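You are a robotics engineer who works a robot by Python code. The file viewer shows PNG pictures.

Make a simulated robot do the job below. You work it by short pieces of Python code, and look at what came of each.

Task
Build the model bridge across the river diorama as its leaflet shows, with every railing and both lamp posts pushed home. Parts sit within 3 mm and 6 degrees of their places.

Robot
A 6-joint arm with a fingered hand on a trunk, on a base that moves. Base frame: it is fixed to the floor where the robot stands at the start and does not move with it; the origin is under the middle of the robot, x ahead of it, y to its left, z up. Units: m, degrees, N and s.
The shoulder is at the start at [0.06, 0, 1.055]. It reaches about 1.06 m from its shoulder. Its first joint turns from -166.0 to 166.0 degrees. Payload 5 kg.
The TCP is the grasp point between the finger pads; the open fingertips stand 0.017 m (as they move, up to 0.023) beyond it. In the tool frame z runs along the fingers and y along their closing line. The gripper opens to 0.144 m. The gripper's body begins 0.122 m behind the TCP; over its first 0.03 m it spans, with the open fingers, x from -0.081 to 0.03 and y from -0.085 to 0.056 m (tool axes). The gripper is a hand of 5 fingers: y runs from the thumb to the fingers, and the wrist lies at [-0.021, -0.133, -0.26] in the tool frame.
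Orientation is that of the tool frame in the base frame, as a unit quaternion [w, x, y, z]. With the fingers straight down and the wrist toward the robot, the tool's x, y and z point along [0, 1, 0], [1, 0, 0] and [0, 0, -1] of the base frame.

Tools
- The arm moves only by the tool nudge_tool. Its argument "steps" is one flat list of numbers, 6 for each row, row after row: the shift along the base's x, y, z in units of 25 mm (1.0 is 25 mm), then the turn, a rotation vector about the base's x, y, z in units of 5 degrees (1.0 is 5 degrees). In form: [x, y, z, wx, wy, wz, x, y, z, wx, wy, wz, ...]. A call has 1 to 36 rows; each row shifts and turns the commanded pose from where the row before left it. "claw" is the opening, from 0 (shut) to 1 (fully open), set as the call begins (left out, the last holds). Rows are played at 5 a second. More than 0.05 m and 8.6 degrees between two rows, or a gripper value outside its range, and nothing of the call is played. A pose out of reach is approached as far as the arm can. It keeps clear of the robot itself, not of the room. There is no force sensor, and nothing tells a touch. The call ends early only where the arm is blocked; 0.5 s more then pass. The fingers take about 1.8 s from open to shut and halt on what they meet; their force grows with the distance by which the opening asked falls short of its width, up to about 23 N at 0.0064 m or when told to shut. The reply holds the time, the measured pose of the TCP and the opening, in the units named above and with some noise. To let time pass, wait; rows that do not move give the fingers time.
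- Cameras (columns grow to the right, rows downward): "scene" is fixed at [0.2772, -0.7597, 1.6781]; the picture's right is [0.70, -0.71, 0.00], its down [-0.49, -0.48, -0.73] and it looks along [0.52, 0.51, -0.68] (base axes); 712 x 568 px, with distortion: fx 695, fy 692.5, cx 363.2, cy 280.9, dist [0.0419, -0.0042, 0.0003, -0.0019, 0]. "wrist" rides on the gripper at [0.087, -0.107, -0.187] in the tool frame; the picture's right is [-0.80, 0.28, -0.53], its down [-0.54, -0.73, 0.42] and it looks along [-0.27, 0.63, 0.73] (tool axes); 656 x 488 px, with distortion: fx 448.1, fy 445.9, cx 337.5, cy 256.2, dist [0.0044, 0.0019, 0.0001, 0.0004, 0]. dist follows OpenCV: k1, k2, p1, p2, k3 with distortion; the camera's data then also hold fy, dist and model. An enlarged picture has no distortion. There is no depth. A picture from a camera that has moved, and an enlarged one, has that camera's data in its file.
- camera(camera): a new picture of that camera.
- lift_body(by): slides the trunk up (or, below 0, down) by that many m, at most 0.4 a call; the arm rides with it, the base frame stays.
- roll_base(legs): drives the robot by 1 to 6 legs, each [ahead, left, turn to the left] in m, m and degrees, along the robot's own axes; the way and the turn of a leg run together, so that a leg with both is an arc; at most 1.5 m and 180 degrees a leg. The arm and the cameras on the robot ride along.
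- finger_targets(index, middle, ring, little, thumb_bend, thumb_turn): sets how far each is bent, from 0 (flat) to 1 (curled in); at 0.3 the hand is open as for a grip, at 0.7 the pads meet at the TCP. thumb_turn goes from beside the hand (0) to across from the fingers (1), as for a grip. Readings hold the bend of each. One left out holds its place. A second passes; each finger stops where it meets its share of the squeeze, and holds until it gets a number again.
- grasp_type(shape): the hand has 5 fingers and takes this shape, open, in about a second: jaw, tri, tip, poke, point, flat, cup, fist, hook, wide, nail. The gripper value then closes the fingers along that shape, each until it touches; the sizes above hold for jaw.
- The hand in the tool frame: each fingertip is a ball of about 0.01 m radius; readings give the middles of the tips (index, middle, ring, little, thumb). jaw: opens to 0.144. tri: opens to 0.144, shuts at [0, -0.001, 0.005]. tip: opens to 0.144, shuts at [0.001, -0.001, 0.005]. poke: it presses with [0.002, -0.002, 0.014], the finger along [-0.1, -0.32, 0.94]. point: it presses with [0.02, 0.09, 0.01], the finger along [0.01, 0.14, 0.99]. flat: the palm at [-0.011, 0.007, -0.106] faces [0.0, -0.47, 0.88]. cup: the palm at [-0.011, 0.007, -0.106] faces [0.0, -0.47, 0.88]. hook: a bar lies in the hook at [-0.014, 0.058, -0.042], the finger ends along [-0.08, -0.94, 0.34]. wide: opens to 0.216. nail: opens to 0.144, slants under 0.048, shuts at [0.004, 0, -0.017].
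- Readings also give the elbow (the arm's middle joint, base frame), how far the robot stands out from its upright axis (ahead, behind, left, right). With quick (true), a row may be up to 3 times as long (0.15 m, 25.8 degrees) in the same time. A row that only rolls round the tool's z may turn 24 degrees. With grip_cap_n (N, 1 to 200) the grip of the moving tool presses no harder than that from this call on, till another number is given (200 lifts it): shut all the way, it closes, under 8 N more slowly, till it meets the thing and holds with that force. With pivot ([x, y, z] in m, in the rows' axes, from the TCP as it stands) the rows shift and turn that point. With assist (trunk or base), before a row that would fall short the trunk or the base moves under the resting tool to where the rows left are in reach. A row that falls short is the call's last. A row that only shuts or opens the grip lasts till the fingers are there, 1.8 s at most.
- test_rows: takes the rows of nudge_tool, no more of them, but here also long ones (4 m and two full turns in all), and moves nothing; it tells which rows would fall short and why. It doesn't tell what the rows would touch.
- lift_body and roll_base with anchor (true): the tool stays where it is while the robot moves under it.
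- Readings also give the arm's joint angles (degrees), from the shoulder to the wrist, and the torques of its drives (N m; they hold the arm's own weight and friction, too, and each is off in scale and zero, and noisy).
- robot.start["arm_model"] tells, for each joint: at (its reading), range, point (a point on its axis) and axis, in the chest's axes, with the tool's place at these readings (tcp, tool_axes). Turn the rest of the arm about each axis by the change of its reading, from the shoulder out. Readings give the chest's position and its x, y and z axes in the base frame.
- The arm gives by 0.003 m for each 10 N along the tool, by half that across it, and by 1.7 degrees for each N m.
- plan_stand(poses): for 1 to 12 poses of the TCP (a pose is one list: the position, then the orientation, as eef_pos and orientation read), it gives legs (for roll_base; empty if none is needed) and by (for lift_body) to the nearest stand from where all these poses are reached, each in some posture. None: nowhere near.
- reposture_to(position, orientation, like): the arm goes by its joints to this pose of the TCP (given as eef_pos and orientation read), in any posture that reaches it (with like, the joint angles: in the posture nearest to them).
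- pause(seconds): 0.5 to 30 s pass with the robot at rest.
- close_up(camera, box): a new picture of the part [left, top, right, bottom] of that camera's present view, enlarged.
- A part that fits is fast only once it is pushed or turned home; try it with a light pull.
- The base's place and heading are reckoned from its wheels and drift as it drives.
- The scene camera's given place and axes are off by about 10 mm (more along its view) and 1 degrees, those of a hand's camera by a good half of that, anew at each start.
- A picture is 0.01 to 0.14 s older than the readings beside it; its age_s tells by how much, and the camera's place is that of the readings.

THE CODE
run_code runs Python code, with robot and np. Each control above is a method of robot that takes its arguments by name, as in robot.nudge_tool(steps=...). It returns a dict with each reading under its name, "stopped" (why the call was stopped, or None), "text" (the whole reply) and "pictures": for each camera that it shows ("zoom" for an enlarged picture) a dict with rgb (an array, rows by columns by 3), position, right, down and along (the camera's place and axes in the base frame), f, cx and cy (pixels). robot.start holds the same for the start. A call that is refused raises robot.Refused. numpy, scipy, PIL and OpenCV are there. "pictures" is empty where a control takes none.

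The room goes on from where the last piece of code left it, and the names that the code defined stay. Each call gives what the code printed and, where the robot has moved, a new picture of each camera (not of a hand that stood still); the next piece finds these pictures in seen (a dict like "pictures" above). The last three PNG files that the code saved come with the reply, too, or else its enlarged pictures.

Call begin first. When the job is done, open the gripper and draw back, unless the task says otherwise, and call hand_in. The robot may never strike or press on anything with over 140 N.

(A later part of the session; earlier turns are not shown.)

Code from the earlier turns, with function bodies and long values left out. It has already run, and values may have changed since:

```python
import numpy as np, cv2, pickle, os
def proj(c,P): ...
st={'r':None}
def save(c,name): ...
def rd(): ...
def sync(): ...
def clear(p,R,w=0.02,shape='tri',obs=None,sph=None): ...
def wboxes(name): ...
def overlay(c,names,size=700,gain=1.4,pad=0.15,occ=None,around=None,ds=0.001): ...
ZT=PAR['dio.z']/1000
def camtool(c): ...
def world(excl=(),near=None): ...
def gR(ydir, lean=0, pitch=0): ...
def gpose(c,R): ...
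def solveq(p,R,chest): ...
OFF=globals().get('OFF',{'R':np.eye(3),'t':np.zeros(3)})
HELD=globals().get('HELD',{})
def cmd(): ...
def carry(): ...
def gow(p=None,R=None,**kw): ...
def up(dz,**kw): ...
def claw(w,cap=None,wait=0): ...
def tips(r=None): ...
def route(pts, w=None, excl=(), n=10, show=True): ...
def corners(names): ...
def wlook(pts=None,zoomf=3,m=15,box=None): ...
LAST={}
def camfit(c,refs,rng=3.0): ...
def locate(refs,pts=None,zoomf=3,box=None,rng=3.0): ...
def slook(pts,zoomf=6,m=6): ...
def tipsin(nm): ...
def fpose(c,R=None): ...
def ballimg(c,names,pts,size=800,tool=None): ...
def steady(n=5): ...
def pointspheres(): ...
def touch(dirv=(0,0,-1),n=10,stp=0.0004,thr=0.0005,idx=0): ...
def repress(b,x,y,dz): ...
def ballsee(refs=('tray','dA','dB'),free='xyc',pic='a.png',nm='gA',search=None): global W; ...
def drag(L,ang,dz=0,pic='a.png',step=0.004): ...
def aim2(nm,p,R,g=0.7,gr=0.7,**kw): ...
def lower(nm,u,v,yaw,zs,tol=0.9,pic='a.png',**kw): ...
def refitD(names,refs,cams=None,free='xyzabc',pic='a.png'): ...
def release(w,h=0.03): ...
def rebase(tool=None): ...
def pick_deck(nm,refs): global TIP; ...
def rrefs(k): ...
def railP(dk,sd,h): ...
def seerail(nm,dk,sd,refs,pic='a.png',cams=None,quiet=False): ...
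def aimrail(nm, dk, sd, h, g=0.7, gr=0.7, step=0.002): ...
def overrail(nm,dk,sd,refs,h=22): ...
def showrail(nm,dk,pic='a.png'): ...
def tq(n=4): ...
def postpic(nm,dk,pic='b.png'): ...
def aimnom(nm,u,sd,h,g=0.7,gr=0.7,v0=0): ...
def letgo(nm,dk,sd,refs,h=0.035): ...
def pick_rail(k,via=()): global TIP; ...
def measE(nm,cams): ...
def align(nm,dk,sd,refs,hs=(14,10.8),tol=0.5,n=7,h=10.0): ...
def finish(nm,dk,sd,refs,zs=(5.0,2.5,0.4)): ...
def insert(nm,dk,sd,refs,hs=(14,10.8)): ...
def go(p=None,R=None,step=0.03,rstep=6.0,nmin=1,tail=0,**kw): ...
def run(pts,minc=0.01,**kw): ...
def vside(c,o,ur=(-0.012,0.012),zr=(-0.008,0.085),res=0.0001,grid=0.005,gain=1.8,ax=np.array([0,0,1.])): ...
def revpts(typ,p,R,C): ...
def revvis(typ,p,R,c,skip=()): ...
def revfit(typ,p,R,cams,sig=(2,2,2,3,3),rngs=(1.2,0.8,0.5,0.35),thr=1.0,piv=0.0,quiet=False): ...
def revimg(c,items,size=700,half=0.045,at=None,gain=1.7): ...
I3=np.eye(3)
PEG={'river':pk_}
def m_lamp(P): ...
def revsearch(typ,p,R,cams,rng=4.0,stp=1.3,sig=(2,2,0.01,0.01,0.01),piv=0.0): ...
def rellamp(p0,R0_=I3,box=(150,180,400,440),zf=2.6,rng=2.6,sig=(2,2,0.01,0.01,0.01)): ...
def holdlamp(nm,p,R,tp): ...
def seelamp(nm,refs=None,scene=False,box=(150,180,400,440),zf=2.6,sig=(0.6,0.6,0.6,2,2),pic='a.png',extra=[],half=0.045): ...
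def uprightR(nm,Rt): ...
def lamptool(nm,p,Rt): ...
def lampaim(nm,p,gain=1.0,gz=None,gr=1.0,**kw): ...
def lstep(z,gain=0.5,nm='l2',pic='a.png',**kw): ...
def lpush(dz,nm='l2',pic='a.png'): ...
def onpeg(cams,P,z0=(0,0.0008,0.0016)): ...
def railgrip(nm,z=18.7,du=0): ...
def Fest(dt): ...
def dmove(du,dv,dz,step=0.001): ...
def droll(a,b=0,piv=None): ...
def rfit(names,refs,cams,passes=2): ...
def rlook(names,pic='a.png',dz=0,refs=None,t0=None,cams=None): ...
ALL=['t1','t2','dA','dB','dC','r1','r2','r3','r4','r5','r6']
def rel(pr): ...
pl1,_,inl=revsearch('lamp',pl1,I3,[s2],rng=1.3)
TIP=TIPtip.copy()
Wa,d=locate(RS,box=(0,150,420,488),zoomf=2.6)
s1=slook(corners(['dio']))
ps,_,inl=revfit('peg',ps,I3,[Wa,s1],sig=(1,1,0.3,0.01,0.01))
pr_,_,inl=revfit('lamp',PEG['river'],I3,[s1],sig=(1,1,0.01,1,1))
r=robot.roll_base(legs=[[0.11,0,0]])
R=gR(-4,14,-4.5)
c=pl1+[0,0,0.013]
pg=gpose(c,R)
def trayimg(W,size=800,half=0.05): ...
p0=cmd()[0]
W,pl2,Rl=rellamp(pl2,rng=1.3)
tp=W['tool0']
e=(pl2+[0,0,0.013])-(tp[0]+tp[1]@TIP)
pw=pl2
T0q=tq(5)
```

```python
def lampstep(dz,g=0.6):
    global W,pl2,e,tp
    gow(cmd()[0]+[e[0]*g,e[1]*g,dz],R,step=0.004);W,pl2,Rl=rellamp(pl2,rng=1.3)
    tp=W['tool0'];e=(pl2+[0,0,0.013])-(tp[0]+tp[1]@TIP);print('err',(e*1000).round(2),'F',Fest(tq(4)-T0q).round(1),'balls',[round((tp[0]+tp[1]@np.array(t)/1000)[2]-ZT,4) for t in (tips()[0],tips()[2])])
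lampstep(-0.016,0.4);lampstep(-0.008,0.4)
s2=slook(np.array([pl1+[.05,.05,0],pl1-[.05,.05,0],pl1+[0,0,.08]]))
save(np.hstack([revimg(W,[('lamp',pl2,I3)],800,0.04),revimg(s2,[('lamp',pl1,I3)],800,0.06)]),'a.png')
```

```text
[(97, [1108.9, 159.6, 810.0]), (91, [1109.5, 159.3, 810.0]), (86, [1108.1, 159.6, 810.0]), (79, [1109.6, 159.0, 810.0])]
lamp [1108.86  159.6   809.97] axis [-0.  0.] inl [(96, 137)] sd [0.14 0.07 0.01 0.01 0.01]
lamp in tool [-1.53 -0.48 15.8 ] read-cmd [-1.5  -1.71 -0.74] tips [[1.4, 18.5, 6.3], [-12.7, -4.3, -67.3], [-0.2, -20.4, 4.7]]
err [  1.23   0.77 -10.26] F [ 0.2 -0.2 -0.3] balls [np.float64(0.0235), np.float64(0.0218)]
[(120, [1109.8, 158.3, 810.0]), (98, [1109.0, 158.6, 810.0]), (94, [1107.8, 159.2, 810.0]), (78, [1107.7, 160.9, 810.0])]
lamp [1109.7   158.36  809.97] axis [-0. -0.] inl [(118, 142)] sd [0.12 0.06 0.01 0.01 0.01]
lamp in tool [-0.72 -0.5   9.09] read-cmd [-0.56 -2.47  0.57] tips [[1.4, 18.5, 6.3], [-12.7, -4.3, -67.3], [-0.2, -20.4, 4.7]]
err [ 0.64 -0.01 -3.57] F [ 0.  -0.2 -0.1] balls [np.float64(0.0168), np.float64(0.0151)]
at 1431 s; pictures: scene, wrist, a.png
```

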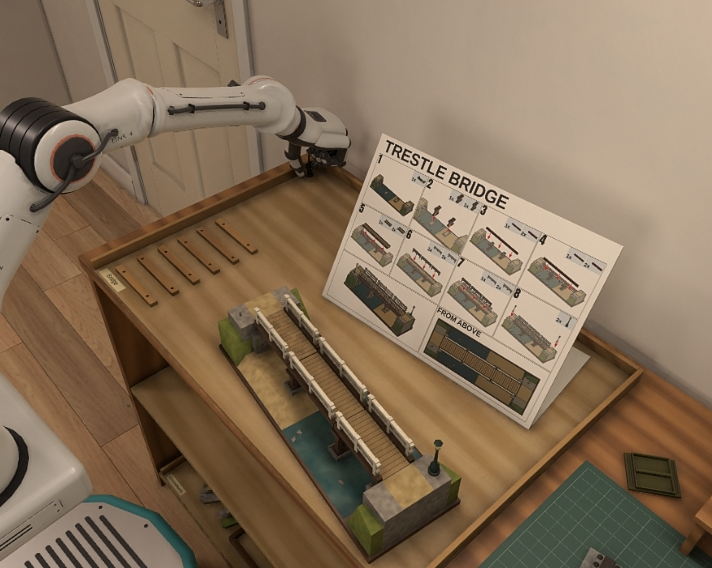

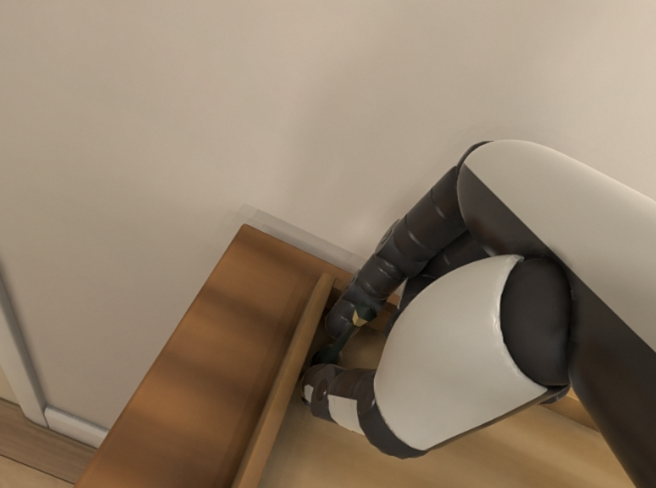

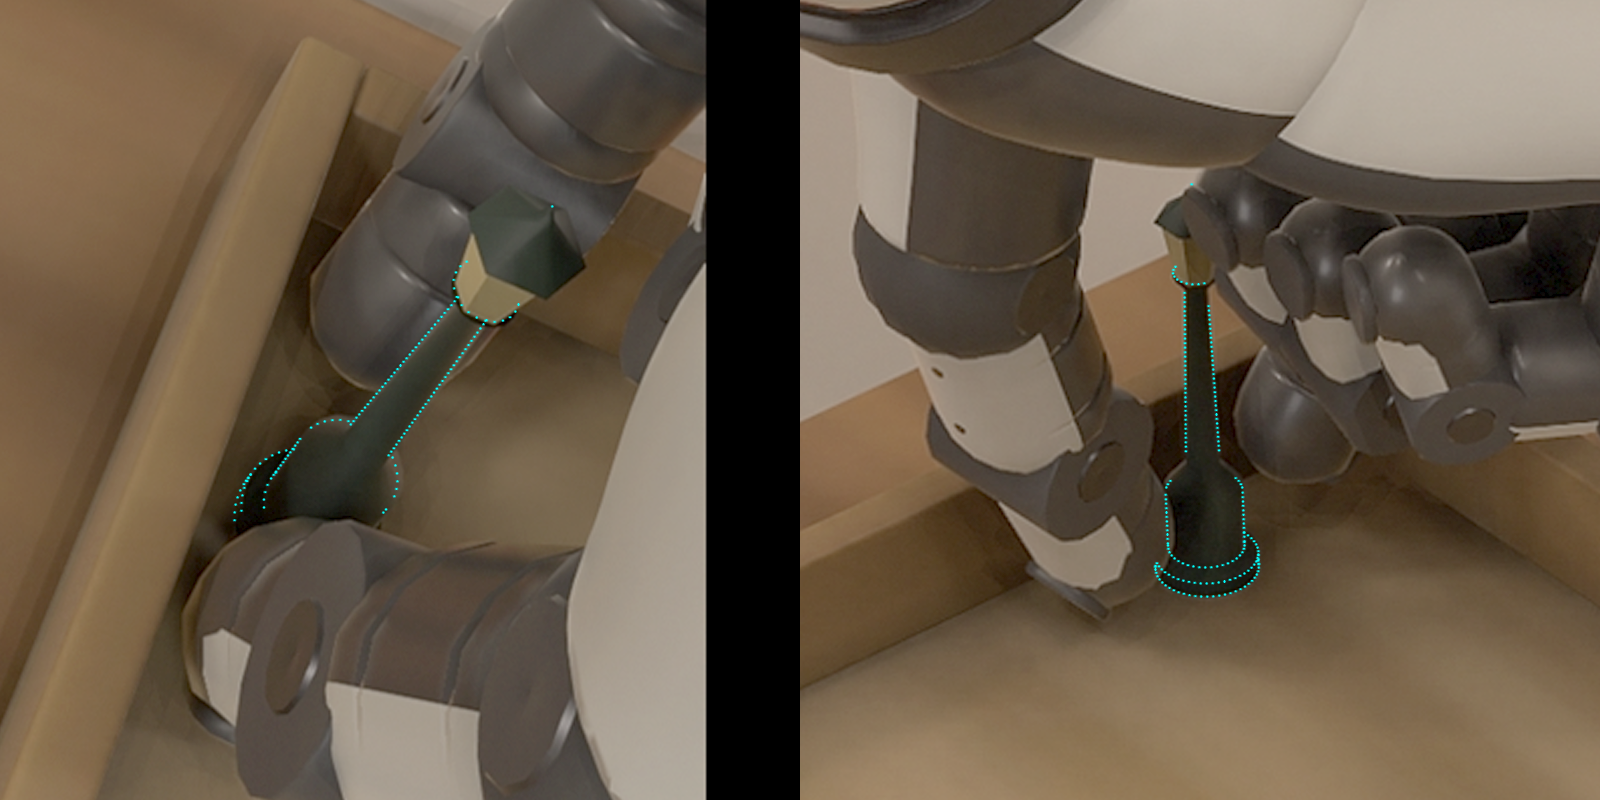

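```python
R=gR(-4,14,-3.0);p0,R0c=cmd();gow(p0+R0c@TIP-R@TIP,R,step=0.002,rstep=1)
lampstep(-0.0028,0.3)
```

```text
[(110, [1109.2, 158.4, 810.0]), (109, [1108.6, 158.7, 810.0]), (105, [1110.3, 158.1, 810.0]), (78, [1110.3, 159.6, 810.0])]
lamp [1109.19  158.45  809.97] axis [-0. -0.] inl [(111, 149)] sd [0.15 0.07 0.01 0.01 0.01]
lamp in tool [ 0.44 -0.98  5.72] read-cmd [-0.51 -2.78 -0.14] tips [[1.4, 18.5, 6.3], [-12.7, -4.3, -67.3], [0.0, -20.3, 3.9]]
err [-0.11  0.37 -0.07] F [-0.2  0.8 -0.1] balls [np.float64(0.0128), np.float64(0.0122)]
at 1435 s; pictures: scene, wrist, 4505_zoom.png, 4506_zoom.png
```

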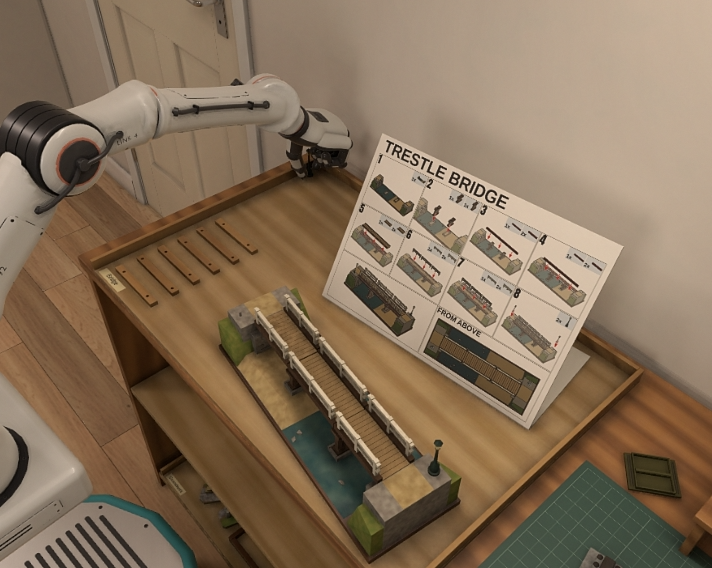

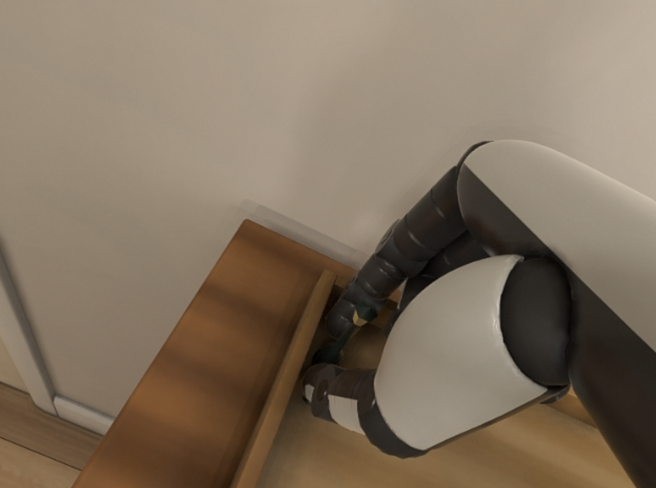

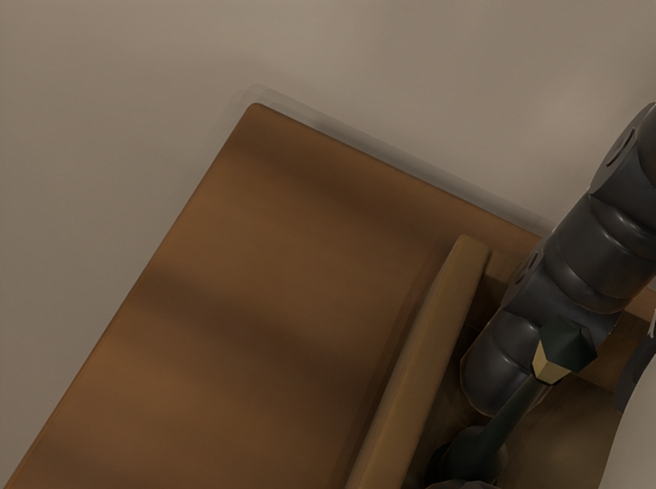

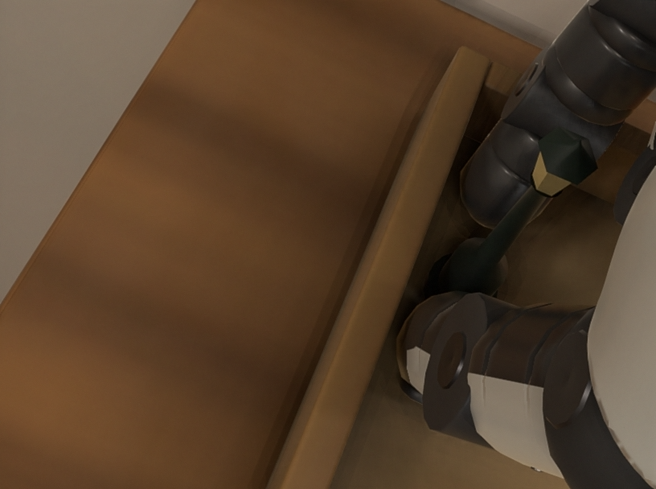

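```python
rel0=(tp[1].T@(pl2-tp[0]),tp[1].T@I3)
claw(0,cap=5,wait=4);rd();print(st['r']['grip_width'],tips())
HELD.clear();HELD['l1']=rel0;carry()
seelamp('l1',sig=(0.8,0.8,0.2,3,3),pic=None)
up(0.004,step=0.002);gow(cmd()[0]+[-0.001,-0.001,0.024],step=0.005)
seelamp('l1',sig=(0.4,0.4,0.3,3,3))
pr,Rr=HELD['l1'];print((pr+Rr[:,2]*0.012)*1000)
```

```text
0.0076 [[1.5, 13.3, 5.9], [-11.9, -3.7, -79.6], [-0.3, -16.0, 4.1]]
lamp [1109.72  158.73  809.82] axis [-1.42  0.09] inl [(100, 118)] sd [0.26 0.12 0.2  0.22 0.37]
  slip at grip [0.34 0.19 0.1 ] tilt [-1.34 -0.02 -0.34] tool-cmd [-0.51 -2.82 -0.29] read-cmd [-0.51 -2.82 -0.29] w 0.0076 [[1.5, 13.3, 5.9], [-0.3, -16.0, 4.1]]
lamp [1109.41  159.28  837.45] axis [-1.69  0.26] inl [(101, 118)] sd [0.22 0.11 0.28 0.2  0.32]
  slip at grip [-0.04  0.01 -0.  ] tilt [-0.34 -0.17 -0.09] tool-cmd [ 0.13 -1.21 -0.65] read-cmd [ 0.13 -1.21 -0.65] w 0.0076 [[1.5, 13.3, 5.9], [-0.3, -16.0, 4.1]]
[ 0.6946 -0.7865  6.0094]
at 1441 s; pictures: scene, wrist, a.png
```

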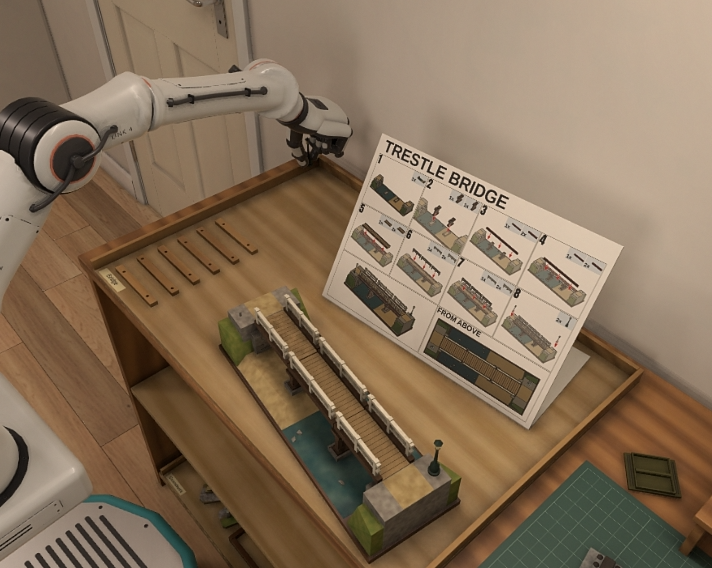

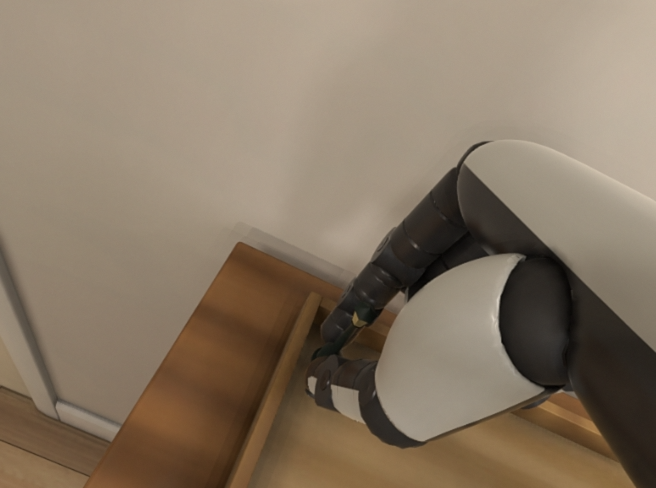

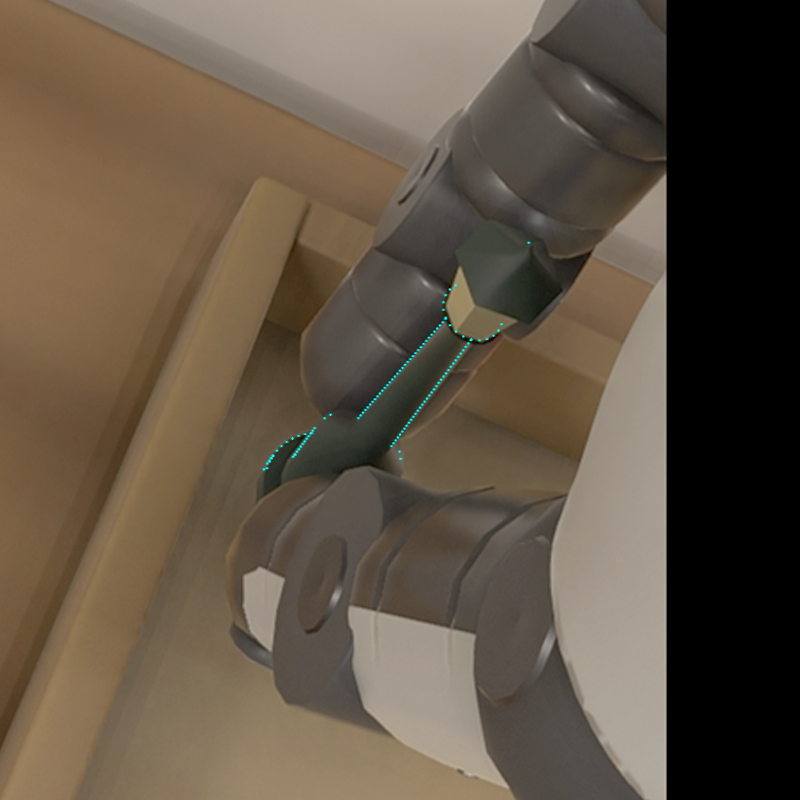

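```python
P=PEG['sand'];ch=np.array(st['r']['chest position'])
for yd in (-20,-12,-5,5,15):
    p_,R_=lamptool('l1',P,gR(yd,14,-3))
    print(yd,{k:v for k,v in clear(p_,R_,0.0079,'tip',world(['l1'],p_)).items() if v<0.02},{k:v for k,v in clear(p_,R_,0.03,'tip',world(['l1'],p_)).items() if v<0.02},solveq(p_,R_,ch)[0].round(0))
p0,R0c=cmd();p_,R_=lamptool('l1',P+[0,0,0.06],gR(-5,14,-3))
run([(np.array([p0[0]-0.005,p0[1]-0.005,0.90]),R0c),(np.array([0.98,0.10,0.99]),R0c),(np.array([0.78,0.0,0.99]),R_)],0.008,step=0.02,rstep=3)
run([(p_,R_)],0.01,step=0.015,rstep=3)
RR_=['dio','dC','r3','r6'];BX=(40,150,420,488)
cams=seelamp('l1',refs=RR_,scene=True,box=BX,sig=(1,1,1,2,2),extra=[('peg',P,I3)],half=0.07)
pr,Rr=HELD['l1'];print((pr+Rr[:,2]*0.012)*1000)
```

```text
-20 {'dio': 0.0028, 'gB': 0.0187, 'dC': 0.0135, 'r6': 0.0077} {'dio': 0.003, 'gB': 0.0172, 'dC': 0.0134, 'r3': 0.0164, 'r6': 0.0077} [ 32. -21. 137.  27.  38. -42.]
-12 {'dio': 0.0028, 'dC': 0.0156, 'r6': 0.0095} {'dio': 0.003, 'dC': 0.0168, 'r3': 0.0196, 'r6': 0.0095} [ 35. -18. 135.  31.  44. -58.]
-5 {'dio': 0.0028, 'dC': 0.0174, 'r3': 0.0187, 'r6': 0.0105} {'dio': 0.003, 'dC': 0.0198, 'r3': 0.0187, 'r6': 0.0105} [ 37. -15. 132.  32.  50. -69.]
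5 {'dio': 0.0028, 'dC': 0.0199, 'r3': 0.0126, 'r6': 0.0108} {'dio': 0.003, 'r3': 0.0126, 'r6': 0.0108} [ 39. -10. 128.  31.  59. -81.]
15 {'dio': 0.0028, 'dC': 0.0192, 'r3': 0.0091, 'r6': 0.0118} {'dio': 0.003, 'r3': 0.0091, 'r6': 0.0118} [ 39.  -6. 124.  29.  67. -92.]
[1.104 0.153 0.9  ] [-7, 41, 62, -4, 41, 2] e0.0 js1 part-tray:18.0 tray:18.2 wall:38.8
[0.98 0.1  0.99] [-3, 16, 87, 0, 42, -5] e0.0 js3 wall:54.9 part-tray:65.2 tray:67.3
[0.78 0.   0.99] [12, -14, 120, 13, 46, -28] e0.0 js4 leaf:101.4 r3:134.0 dio:135.1
[ 0.695 -0.128  0.967] [37, -18, 126, 24, 59, -63] e0.0 js4 r6:38.8 part-r6:40.3 r3:57.7
cam n223 med0.10 inl0.83 lamp [ 694.69 -127.29  948.37] axis [ 1.77 -0.32] inl [(105, 126), (97, 132)] sd [0.05 0.05 0.09 0.13 0.18]
  slip at grip [-0.02  0.02  0.06] tilt [1.69 0.3  0.44] tool-cmd [ 0.56 -1.5  -1.29] read-cmd [-0.61 -0.72 -1.45] w 0.0095 [[1.5, 13.3, 5.9], [-0.1, -16.4, 4.7]]
[ 0.6782 -0.7709  6.0665]
at 1450 s; pictures: scene, wrist, a.png
```

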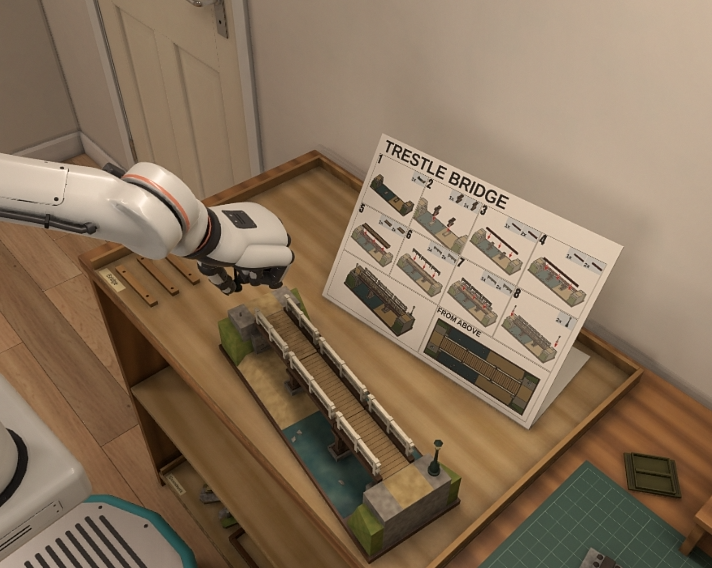

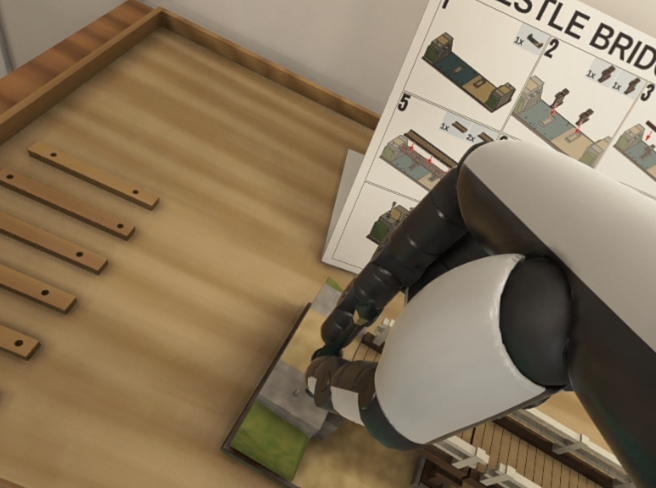

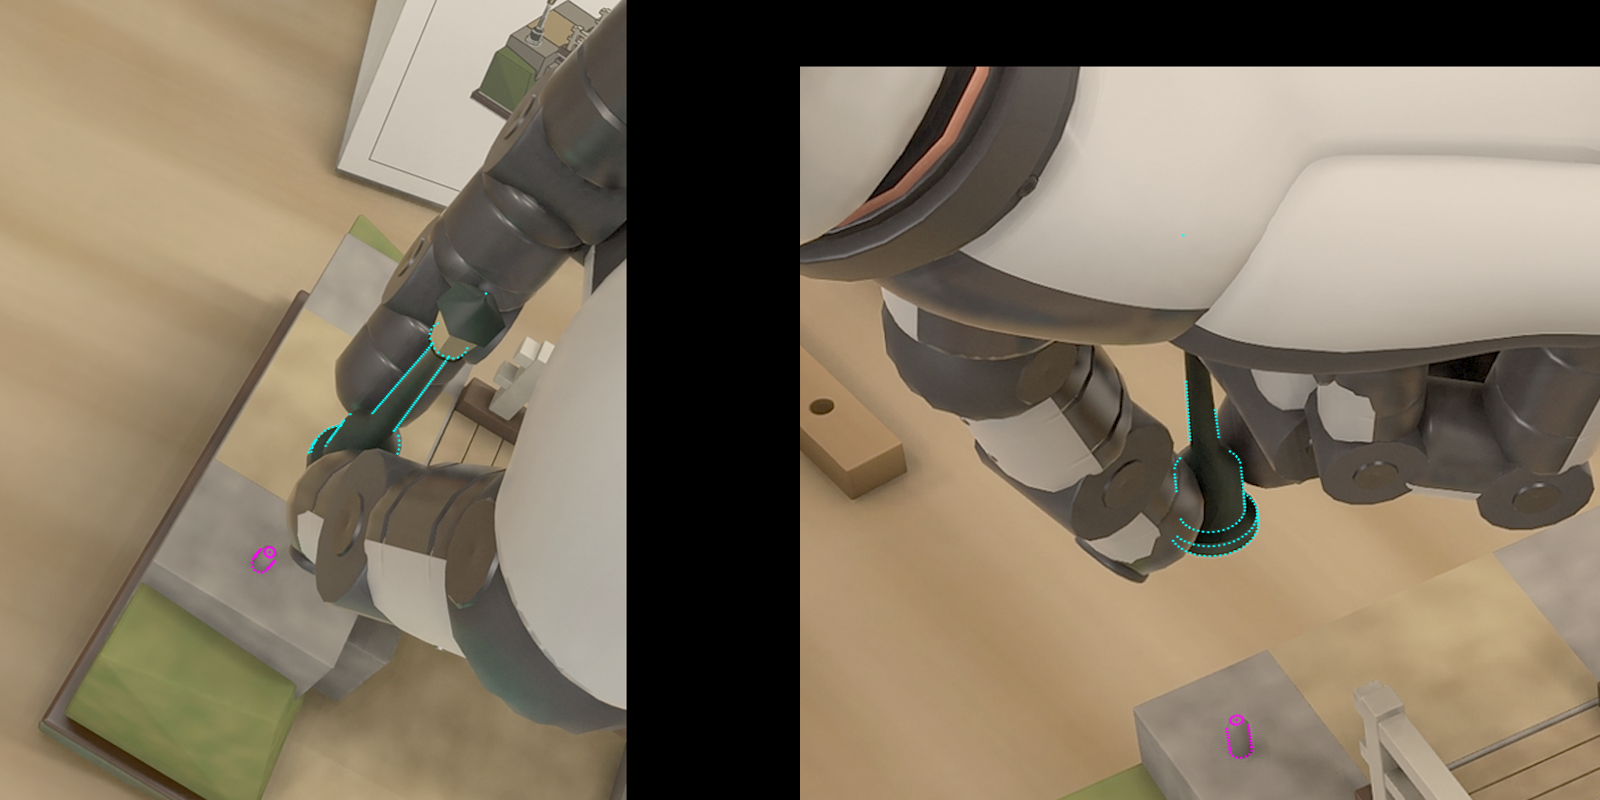

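```python
pp,_,inl=revfit('peg',P,I3,cams,sig=(1,1,0.3,0.01,0.01));print(P*1000)
def look2(pic='a.png',sig=(0.4,0.4,0.4,2,2)):
    cams=seelamp('l1',refs=RR_,scene=True,box=BX,sig=sig,extra=[('peg',P,I3)],pic=pic,half=0.045)
    try: q,_,inl=revfit('peg',P,I3,cams,sig=(0.5,0.5,0.2,0.01,0.01),quiet=True);print('  peg off',((q-P)*1000).round(2),inl)
    except Exception as ex: print('  peg hidden')
    e=(LAST['part'][0]-P)*1000;print('ERR',e.round(2),'tool z',round((LAST['tool'][0][2]-P[2])*1000,2));return e
lampaim('l1',P+[0,0,0.03],step=0.008,rstep=1);e=look2(None)
lampaim('l1',P+[0,0,0.016],gain=0.7,gz=1,step=0.005,rstep=1);e=look2()
```

```text
peg [ 694.57 -125.97  889.68] axis [-0. -0.] inl [(31, 39), (34, 39)] sd [0.07 0.06 0.13 0.01 0.01]
[ 694.5    -125.8382  889.7223]
cam n136 med0.09 inl0.82 lamp [ 694.68 -126.05  919.58] axis [0.22 0.06] inl [(100, 125), (88, 135)] sd [0.05 0.05 0.1  0.14 0.22]
  slip at grip [-0.38  0.6   0.53] tilt [ 0.03 -0.13 -0.  ] tool-cmd [ 0.21 -1.4  -0.86] read-cmd [-0.37 -0.85 -1.38] w 0.0095 [[1.5, 13.3, 5.9], [-0.1, -16.4, 4.7]]
  peg off [ 0.06 -0.16 -0.02] [(0, 0), (30, 39)]
ERR [ 0.18 -0.21 29.85] tool z 48.18
cam n112 med0.09 inl0.80 lamp [ 694.09 -126.31  906.23] axis [-0.61 -0.21] inl [(103, 127), (85, 121)] sd [0.06 0.05 0.1  0.16 0.23]
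  slip at grip [ 0.28 -0.18 -0.26] tilt [-0.2   0.28 -0.04] tool-cmd [-0.25 -2.08 -0.67] read-cmd [-0.76 -1.73 -1.14] w 0.0095 [[1.5, 13.3, 5.9], [-0.1, -16.4, 4.7]]
  peg off [ 0.06 -0.17 -0.02] [(0, 0), (30, 39)]
ERR [-0.41 -0.47 16.5 ] tool z 34.52
at 1454 s; pictures: scene, wrist, a.png
```

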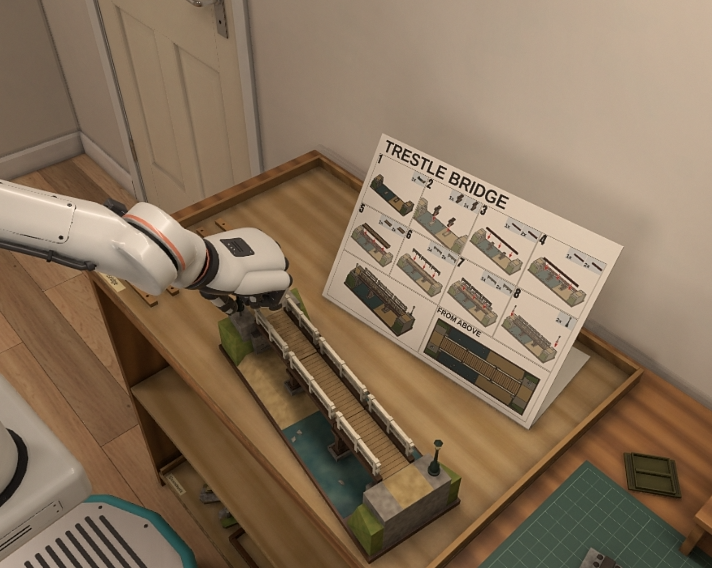

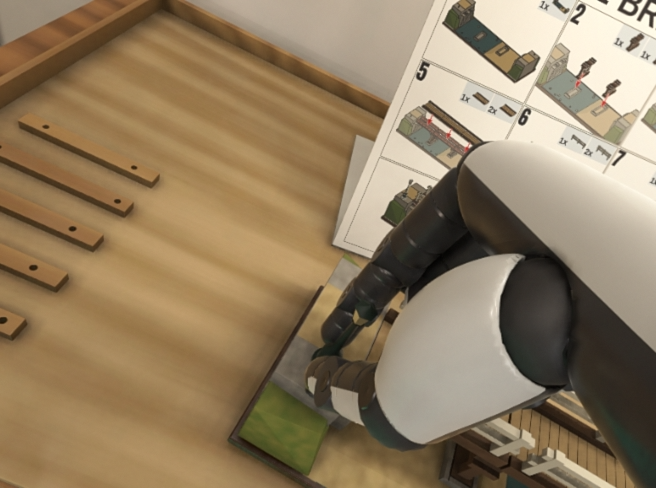

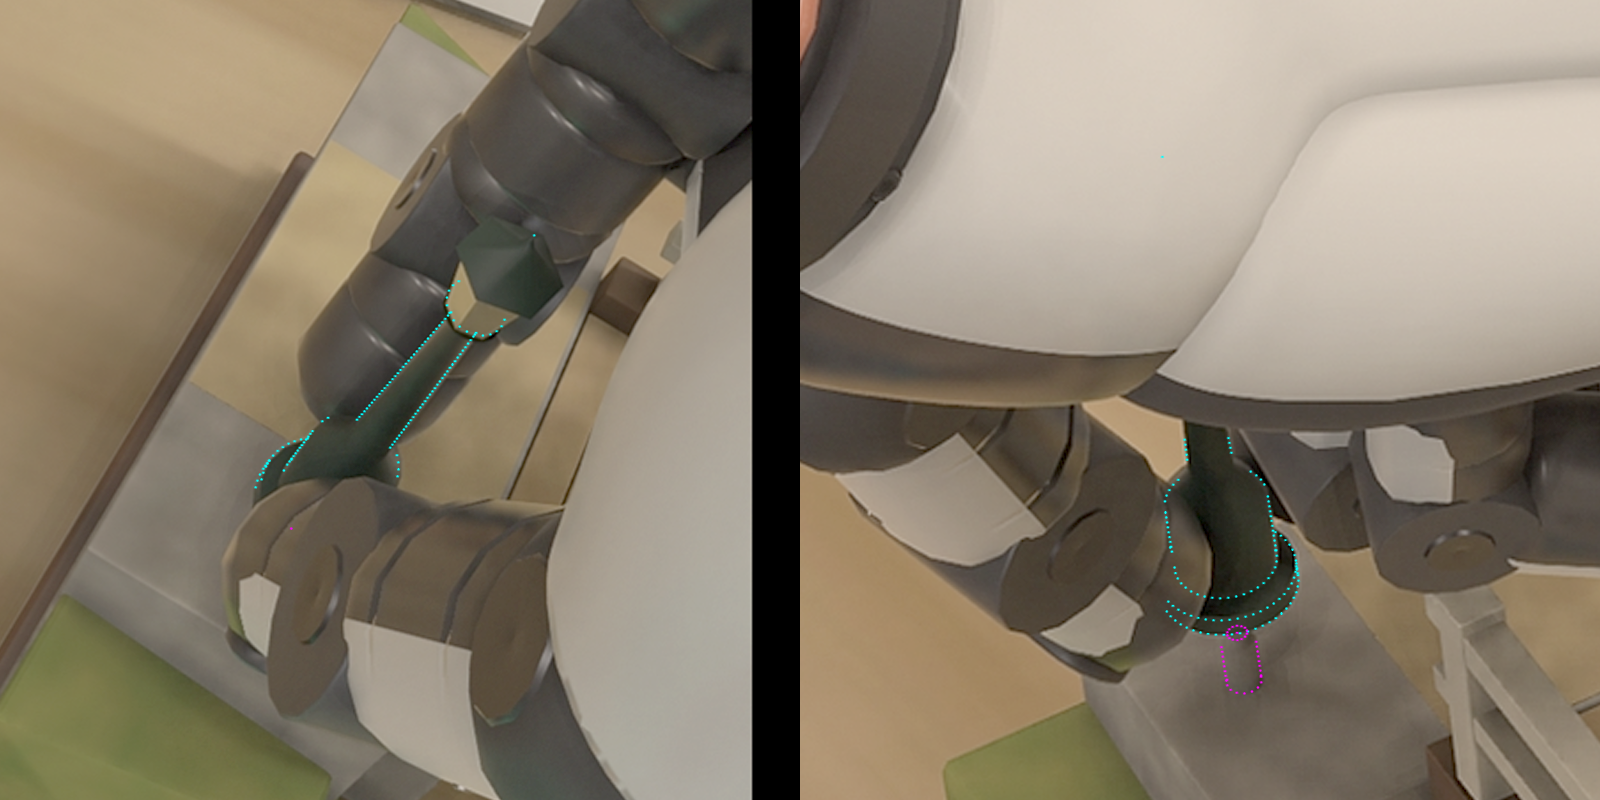

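```python
P=np.array([0.69455,-0.12595,0.8897]);PEG['sand']=P
RR_=['dio','dC','r3','r6','r5','dB','t1','r2'];BX=(180,230,656,488)
e=look2(None)
lampaim('l1',P+[0,0,0.0115],gain=0.6,gz=1,gr=0.6,step=0.002,rstep=1);e=look2(None)
lampaim('l1',P+[0,0,0.009],gain=0.5,gz=1,gr=0.5,step=0.002,rstep=1);e=look2();T0q=tq(8)
```

```text
cam n119 med0.10 inl0.75 lamp [ 694.14 -126.4   906.3 ] axis [-0.56  0.1 ] inl [(112, 128), (89, 125)] sd [0.05 0.04 0.09 0.14 0.2 ]
  slip at grip [ 0.11 -0.53 -0.13] tilt [ 0.05 -0.29 -0.  ] tool-cmd [ 0.34 -2.23 -0.72] read-cmd [-0.75 -1.73 -1.14] w 0.0095 [[1.5, 13.3, 5.9], [-0.1, -16.4, 4.7]]
  peg off [ 0.02 -0.07 -0.01] [(0, 0), (30, 39)]
ERR [-0.41 -0.45 16.6 ] tool z 34.49
cam n117 med0.07 inl0.84 lamp [ 694.89 -125.33  900.78] axis [-0.98 -0.39] inl [(107, 123), (70, 103)] sd [0.06 0.04 0.1  0.15 0.19]
  slip at grip [ 0.39 -0.11  0.3 ] tilt [-0.73  0.21 -0.17] tool-cmd [ 0.75 -2.   -0.94] read-cmd [ 0.22 -1.84 -0.99] w 0.0081 [[1.5, 13.3, 5.9], [0.9, -15.6, 4.0]]
  peg off [ 0.02 -0.09 -0.01] [(0, 0), (27, 39)]
ERR [ 0.34  0.62 11.08] tool z 29.16
cam n115 med0.13 inl0.74 lamp [ 694.64 -126.12  898.6 ] axis [-0.97  0.13] inl [(104, 121), (77, 120)] sd [0.06 0.05 0.1  0.16 0.19]
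  slip at grip [-0.54  0.59  0.15] tilt [-0.44 -0.11 -0.11] tool-cmd [ 0.01 -1.85 -0.79] read-cmd [-0.61 -1.25 -1.36] w 0.0081 [[1.5, 13.3, 5.9], [0.3, -16.3, 3.8]]
  peg off [ 0.   -0.09 -0.01] [(0, 0), (24, 39)]
ERR [ 0.09 -0.17  8.9 ] tool z 27.24
at 1461 s; pictures: scene, wrist, a.png
```

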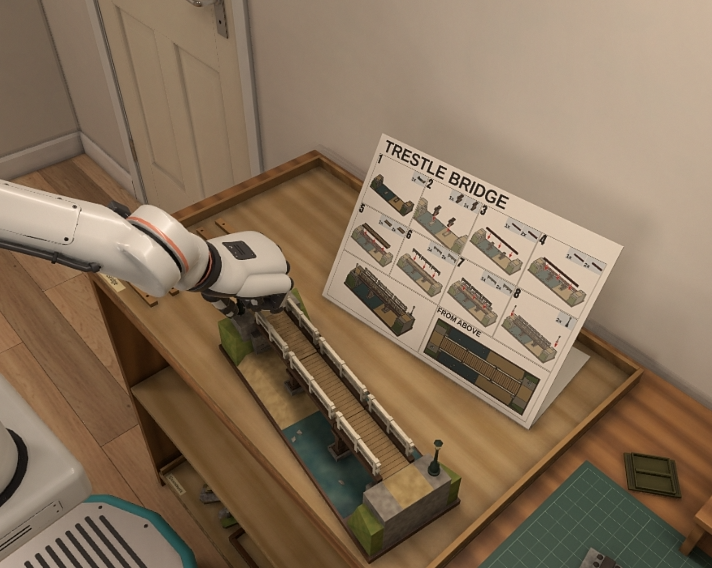

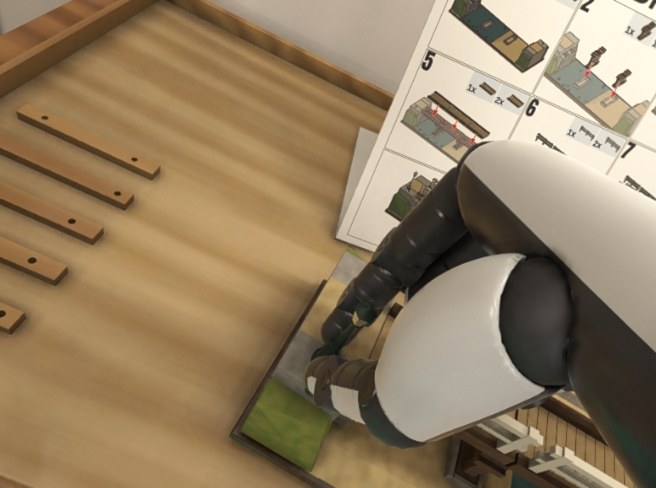

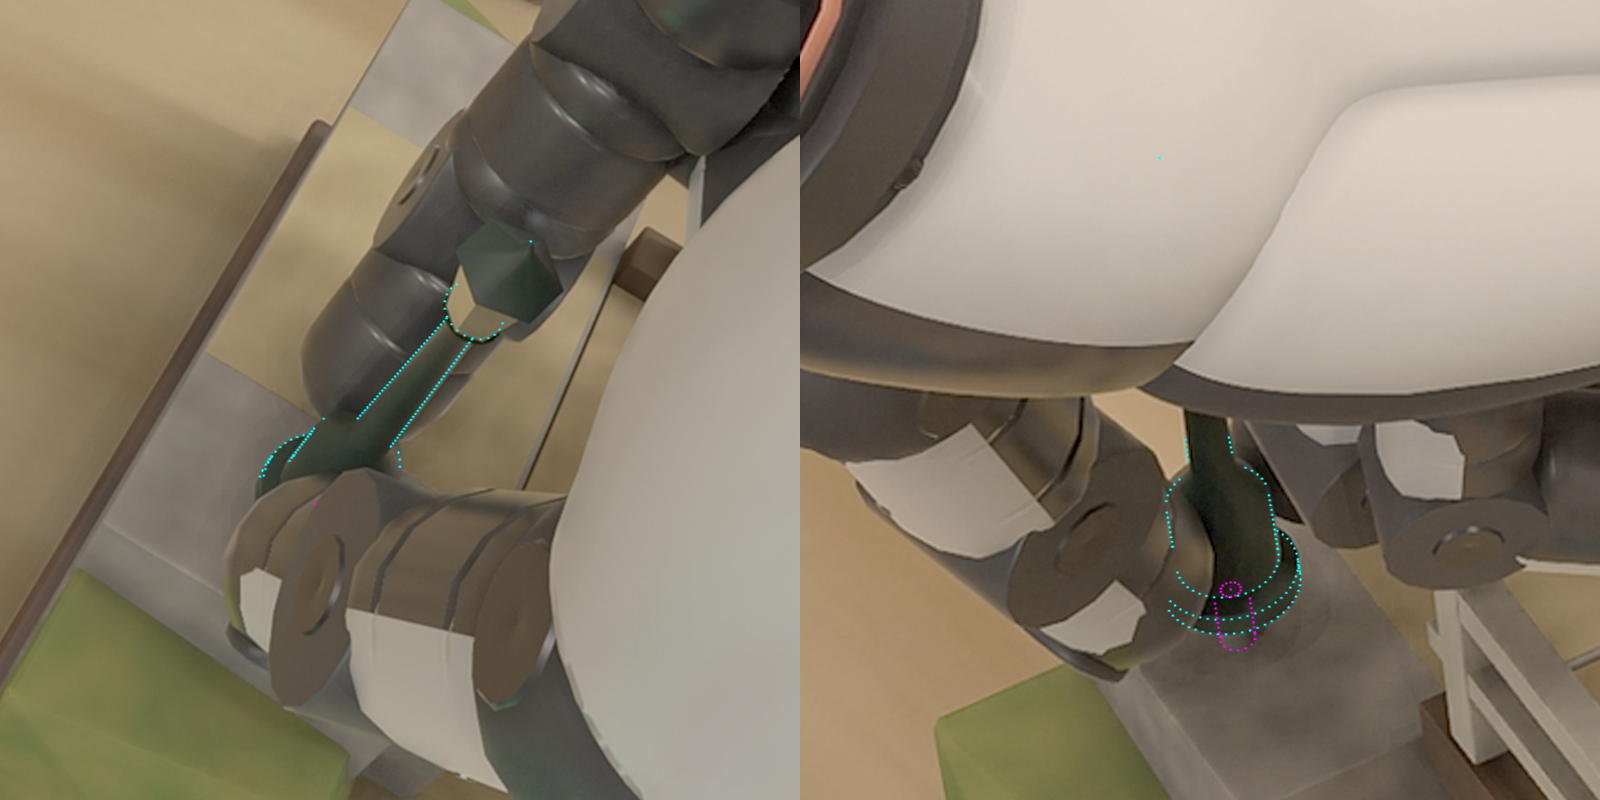

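```python
BX=(150,200,420,488)
for z in (6.5,4.0,1.5):
    lampaim('l1',P+[0,0,z/1000],gain=0.3,gz=1,gr=0.5,step=0.0015,rstep=1);e=look2();F=Fest(tq(4)-T0q);print('F',F.round(1))
    if abs(e[2]-z)>1.3 or np.degrees(np.arccos(LAST['part'][1][2,2]))>2.5 or F[2]<-2: print('check');break
```

```text
cam n107 med0.09 inl0.88 lamp [ 694.72 -126.    895.87] axis [-0.09 -0.09] inl [(103, 122), (74, 119)] sd [0.06 0.05 0.1  0.16 0.24]
  slip at grip [ 0.07  0.   -0.21] tilt [0.28 0.21 0.08] tool-cmd [ 0.21 -1.83 -1.34] read-cmd [-1.32 -0.89 -2.41] w 0.0081 [[1.5, 13.3, 5.9], [0.3, -16.3, 3.8]]
  peg off [-0.19  0.18  0.01] [(0, 0), (23, 39)]
ERR [ 0.17 -0.05  6.17] tool z 24.3
F [-0.3  0.1  0.2]
cam n108 med0.07 inl0.90 lamp [ 694.6  -125.56  894.11] axis [ 1.04 -0.02] inl [(85, 125), (83, 116)] sd [0.06 0.05 0.1  0.15 0.21]
  slip at grip [-0.28  0.64  0.26] tilt [ 1.05 -0.2   0.25] tool-cmd [-0.25 -1.14 -0.64] read-cmd [-0.56 -1.2  -0.89] w 0.0082 [[0.7, 12.6, 5.5], [0.1, -15.2, 3.6]]
  peg off [-0.04  0.04  0.  ] [(0, 0), (9, 39)]
ERR [0.05 0.39 4.41] tool z 22.82
F [-0.2  0.3  0.5]
cam n106 med0.09 inl0.85 lamp [ 694.36 -125.97  891.05] axis [ 1.54 -0.11] inl [(102, 121), (84, 130)] sd [0.05 0.04 0.1  0.15 0.23]
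  slip at grip [0.08 0.1  0.27] tilt [0.49 0.12 0.13] tool-cmd [-0.33 -1.57 -0.54] read-cmd [-0.9  -1.05 -1.04] w 0.0082 [[0.7, 12.6, 5.5], [0.1, -15.2, 3.6]]
  peg off [-0.15 -0.06 -0.02] [(0, 0), (18, 39)]
ERR [-0.19 -0.02  1.35] tool z 20.01
F [ 0.2 -0.2 -0.3]
at 1471 s; pictures: scene, wrist, a.png
```

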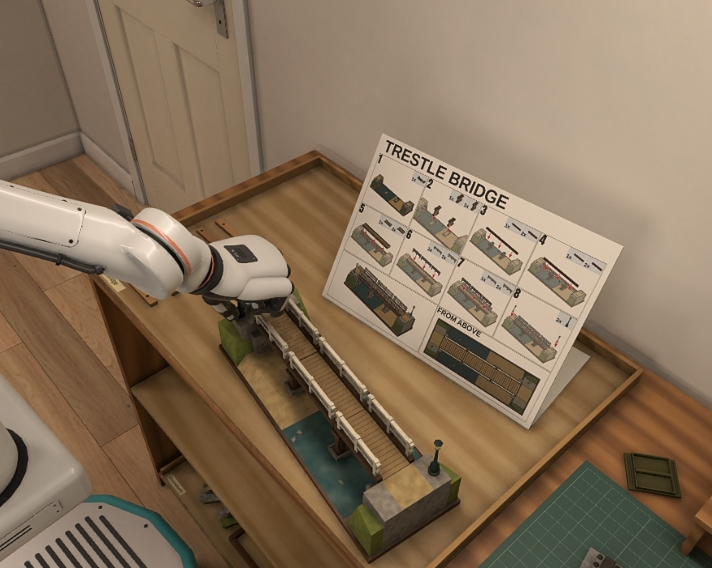

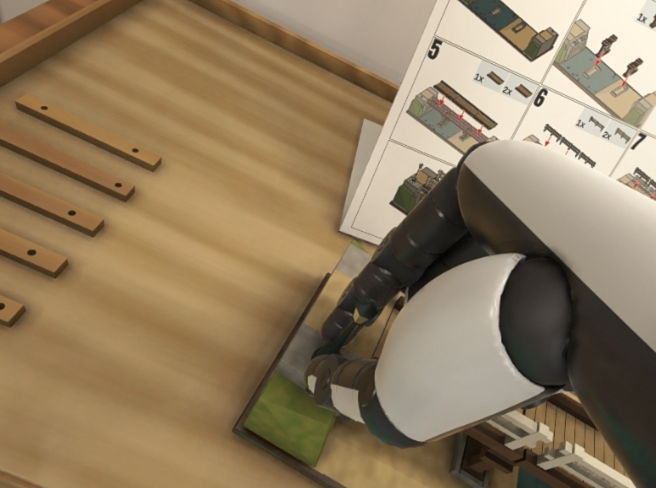

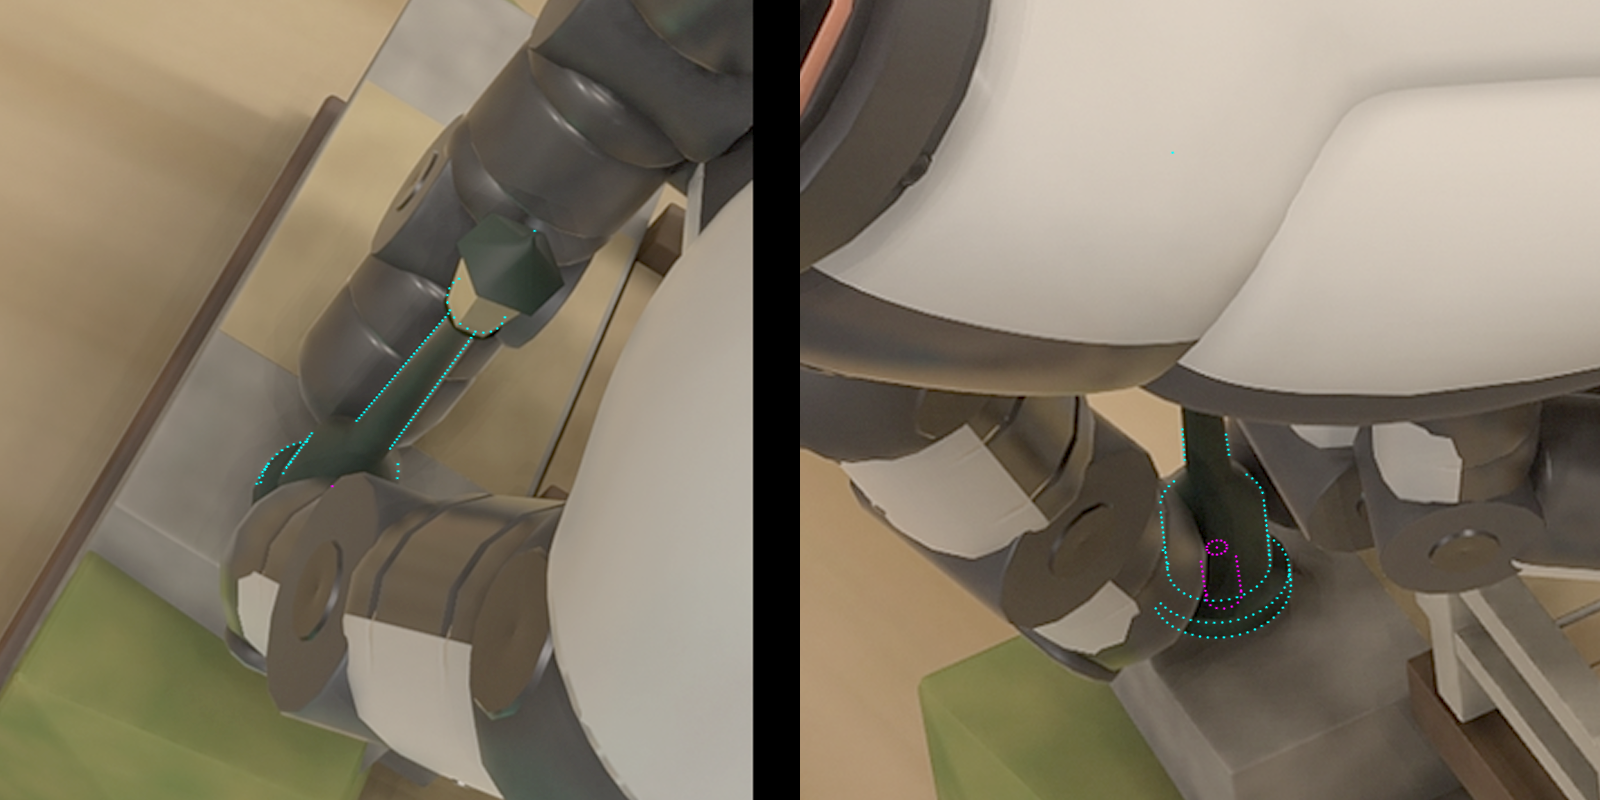

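```python
import io,contextlib
def lp(dz,pic=None):
    up(dz/1000,step=0.001)
    with contextlib.redirect_stdout(io.StringIO()): e=look2(pic,sig=(0.4,0.4,0.8,2,2))
    F=Fest(tq(8)-T0q);print('dz',dz,'lamp',e.round(2),'axis',np.degrees(LAST['part'][1][:2,2]).round(2),'tool z',round((LAST['tool'][0][2]-P[2])*1000,2),'cmd z',round((cmd()[0][2]-P[2])*1000,2),'F',F.round(1),'w',st['r']['grip_width']);return F
for k in range(8):
    F=lp(-0.6,'a.png')
    if F[2]<-3.8: break
```

```text
dz -0.6 lamp [0.06 0.05 0.93] axis [ 1.6  -0.09] tool z 19.65 cmd z 19.95 F [-0.3  0.2 -0.2] w 0.0087
dz -0.6 lamp [-0.15  0.34  0.42] axis [-0.03  0.72] tool z 19.37 cmd z 19.35 F [-0.1  0.5  0. ] w 0.0085
dz -0.6 lamp [ 0.44  0.45 -0.78] axis [-0.27  0.61] tool z 17.31 cmd z 18.75 F [ 0.   0.9 -0.1] w 0.0098
dz -0.6 lamp [-0.28  0.18 -0.46] axis [ 0.12 -0.11] tool z 17.96 cmd z 18.15 F [-1.   0.4 -1.6] w 0.0079
dz -0.6 lamp [ 0.04  0.28 -0.44] axis [ 0.22 -0.11] tool z 17.83 cmd z 17.55 F [-1.2  0.5 -2.8] w 0.0079
dz -0.6 lamp [ 0.01  0.32 -0.49] axis [ 0.27 -0.03] tool z 17.99 cmd z 16.95 F [-0.4  0.9 -4.1] w 0.0079
at 1501 s; pictures: scene, wrist, a.png
```

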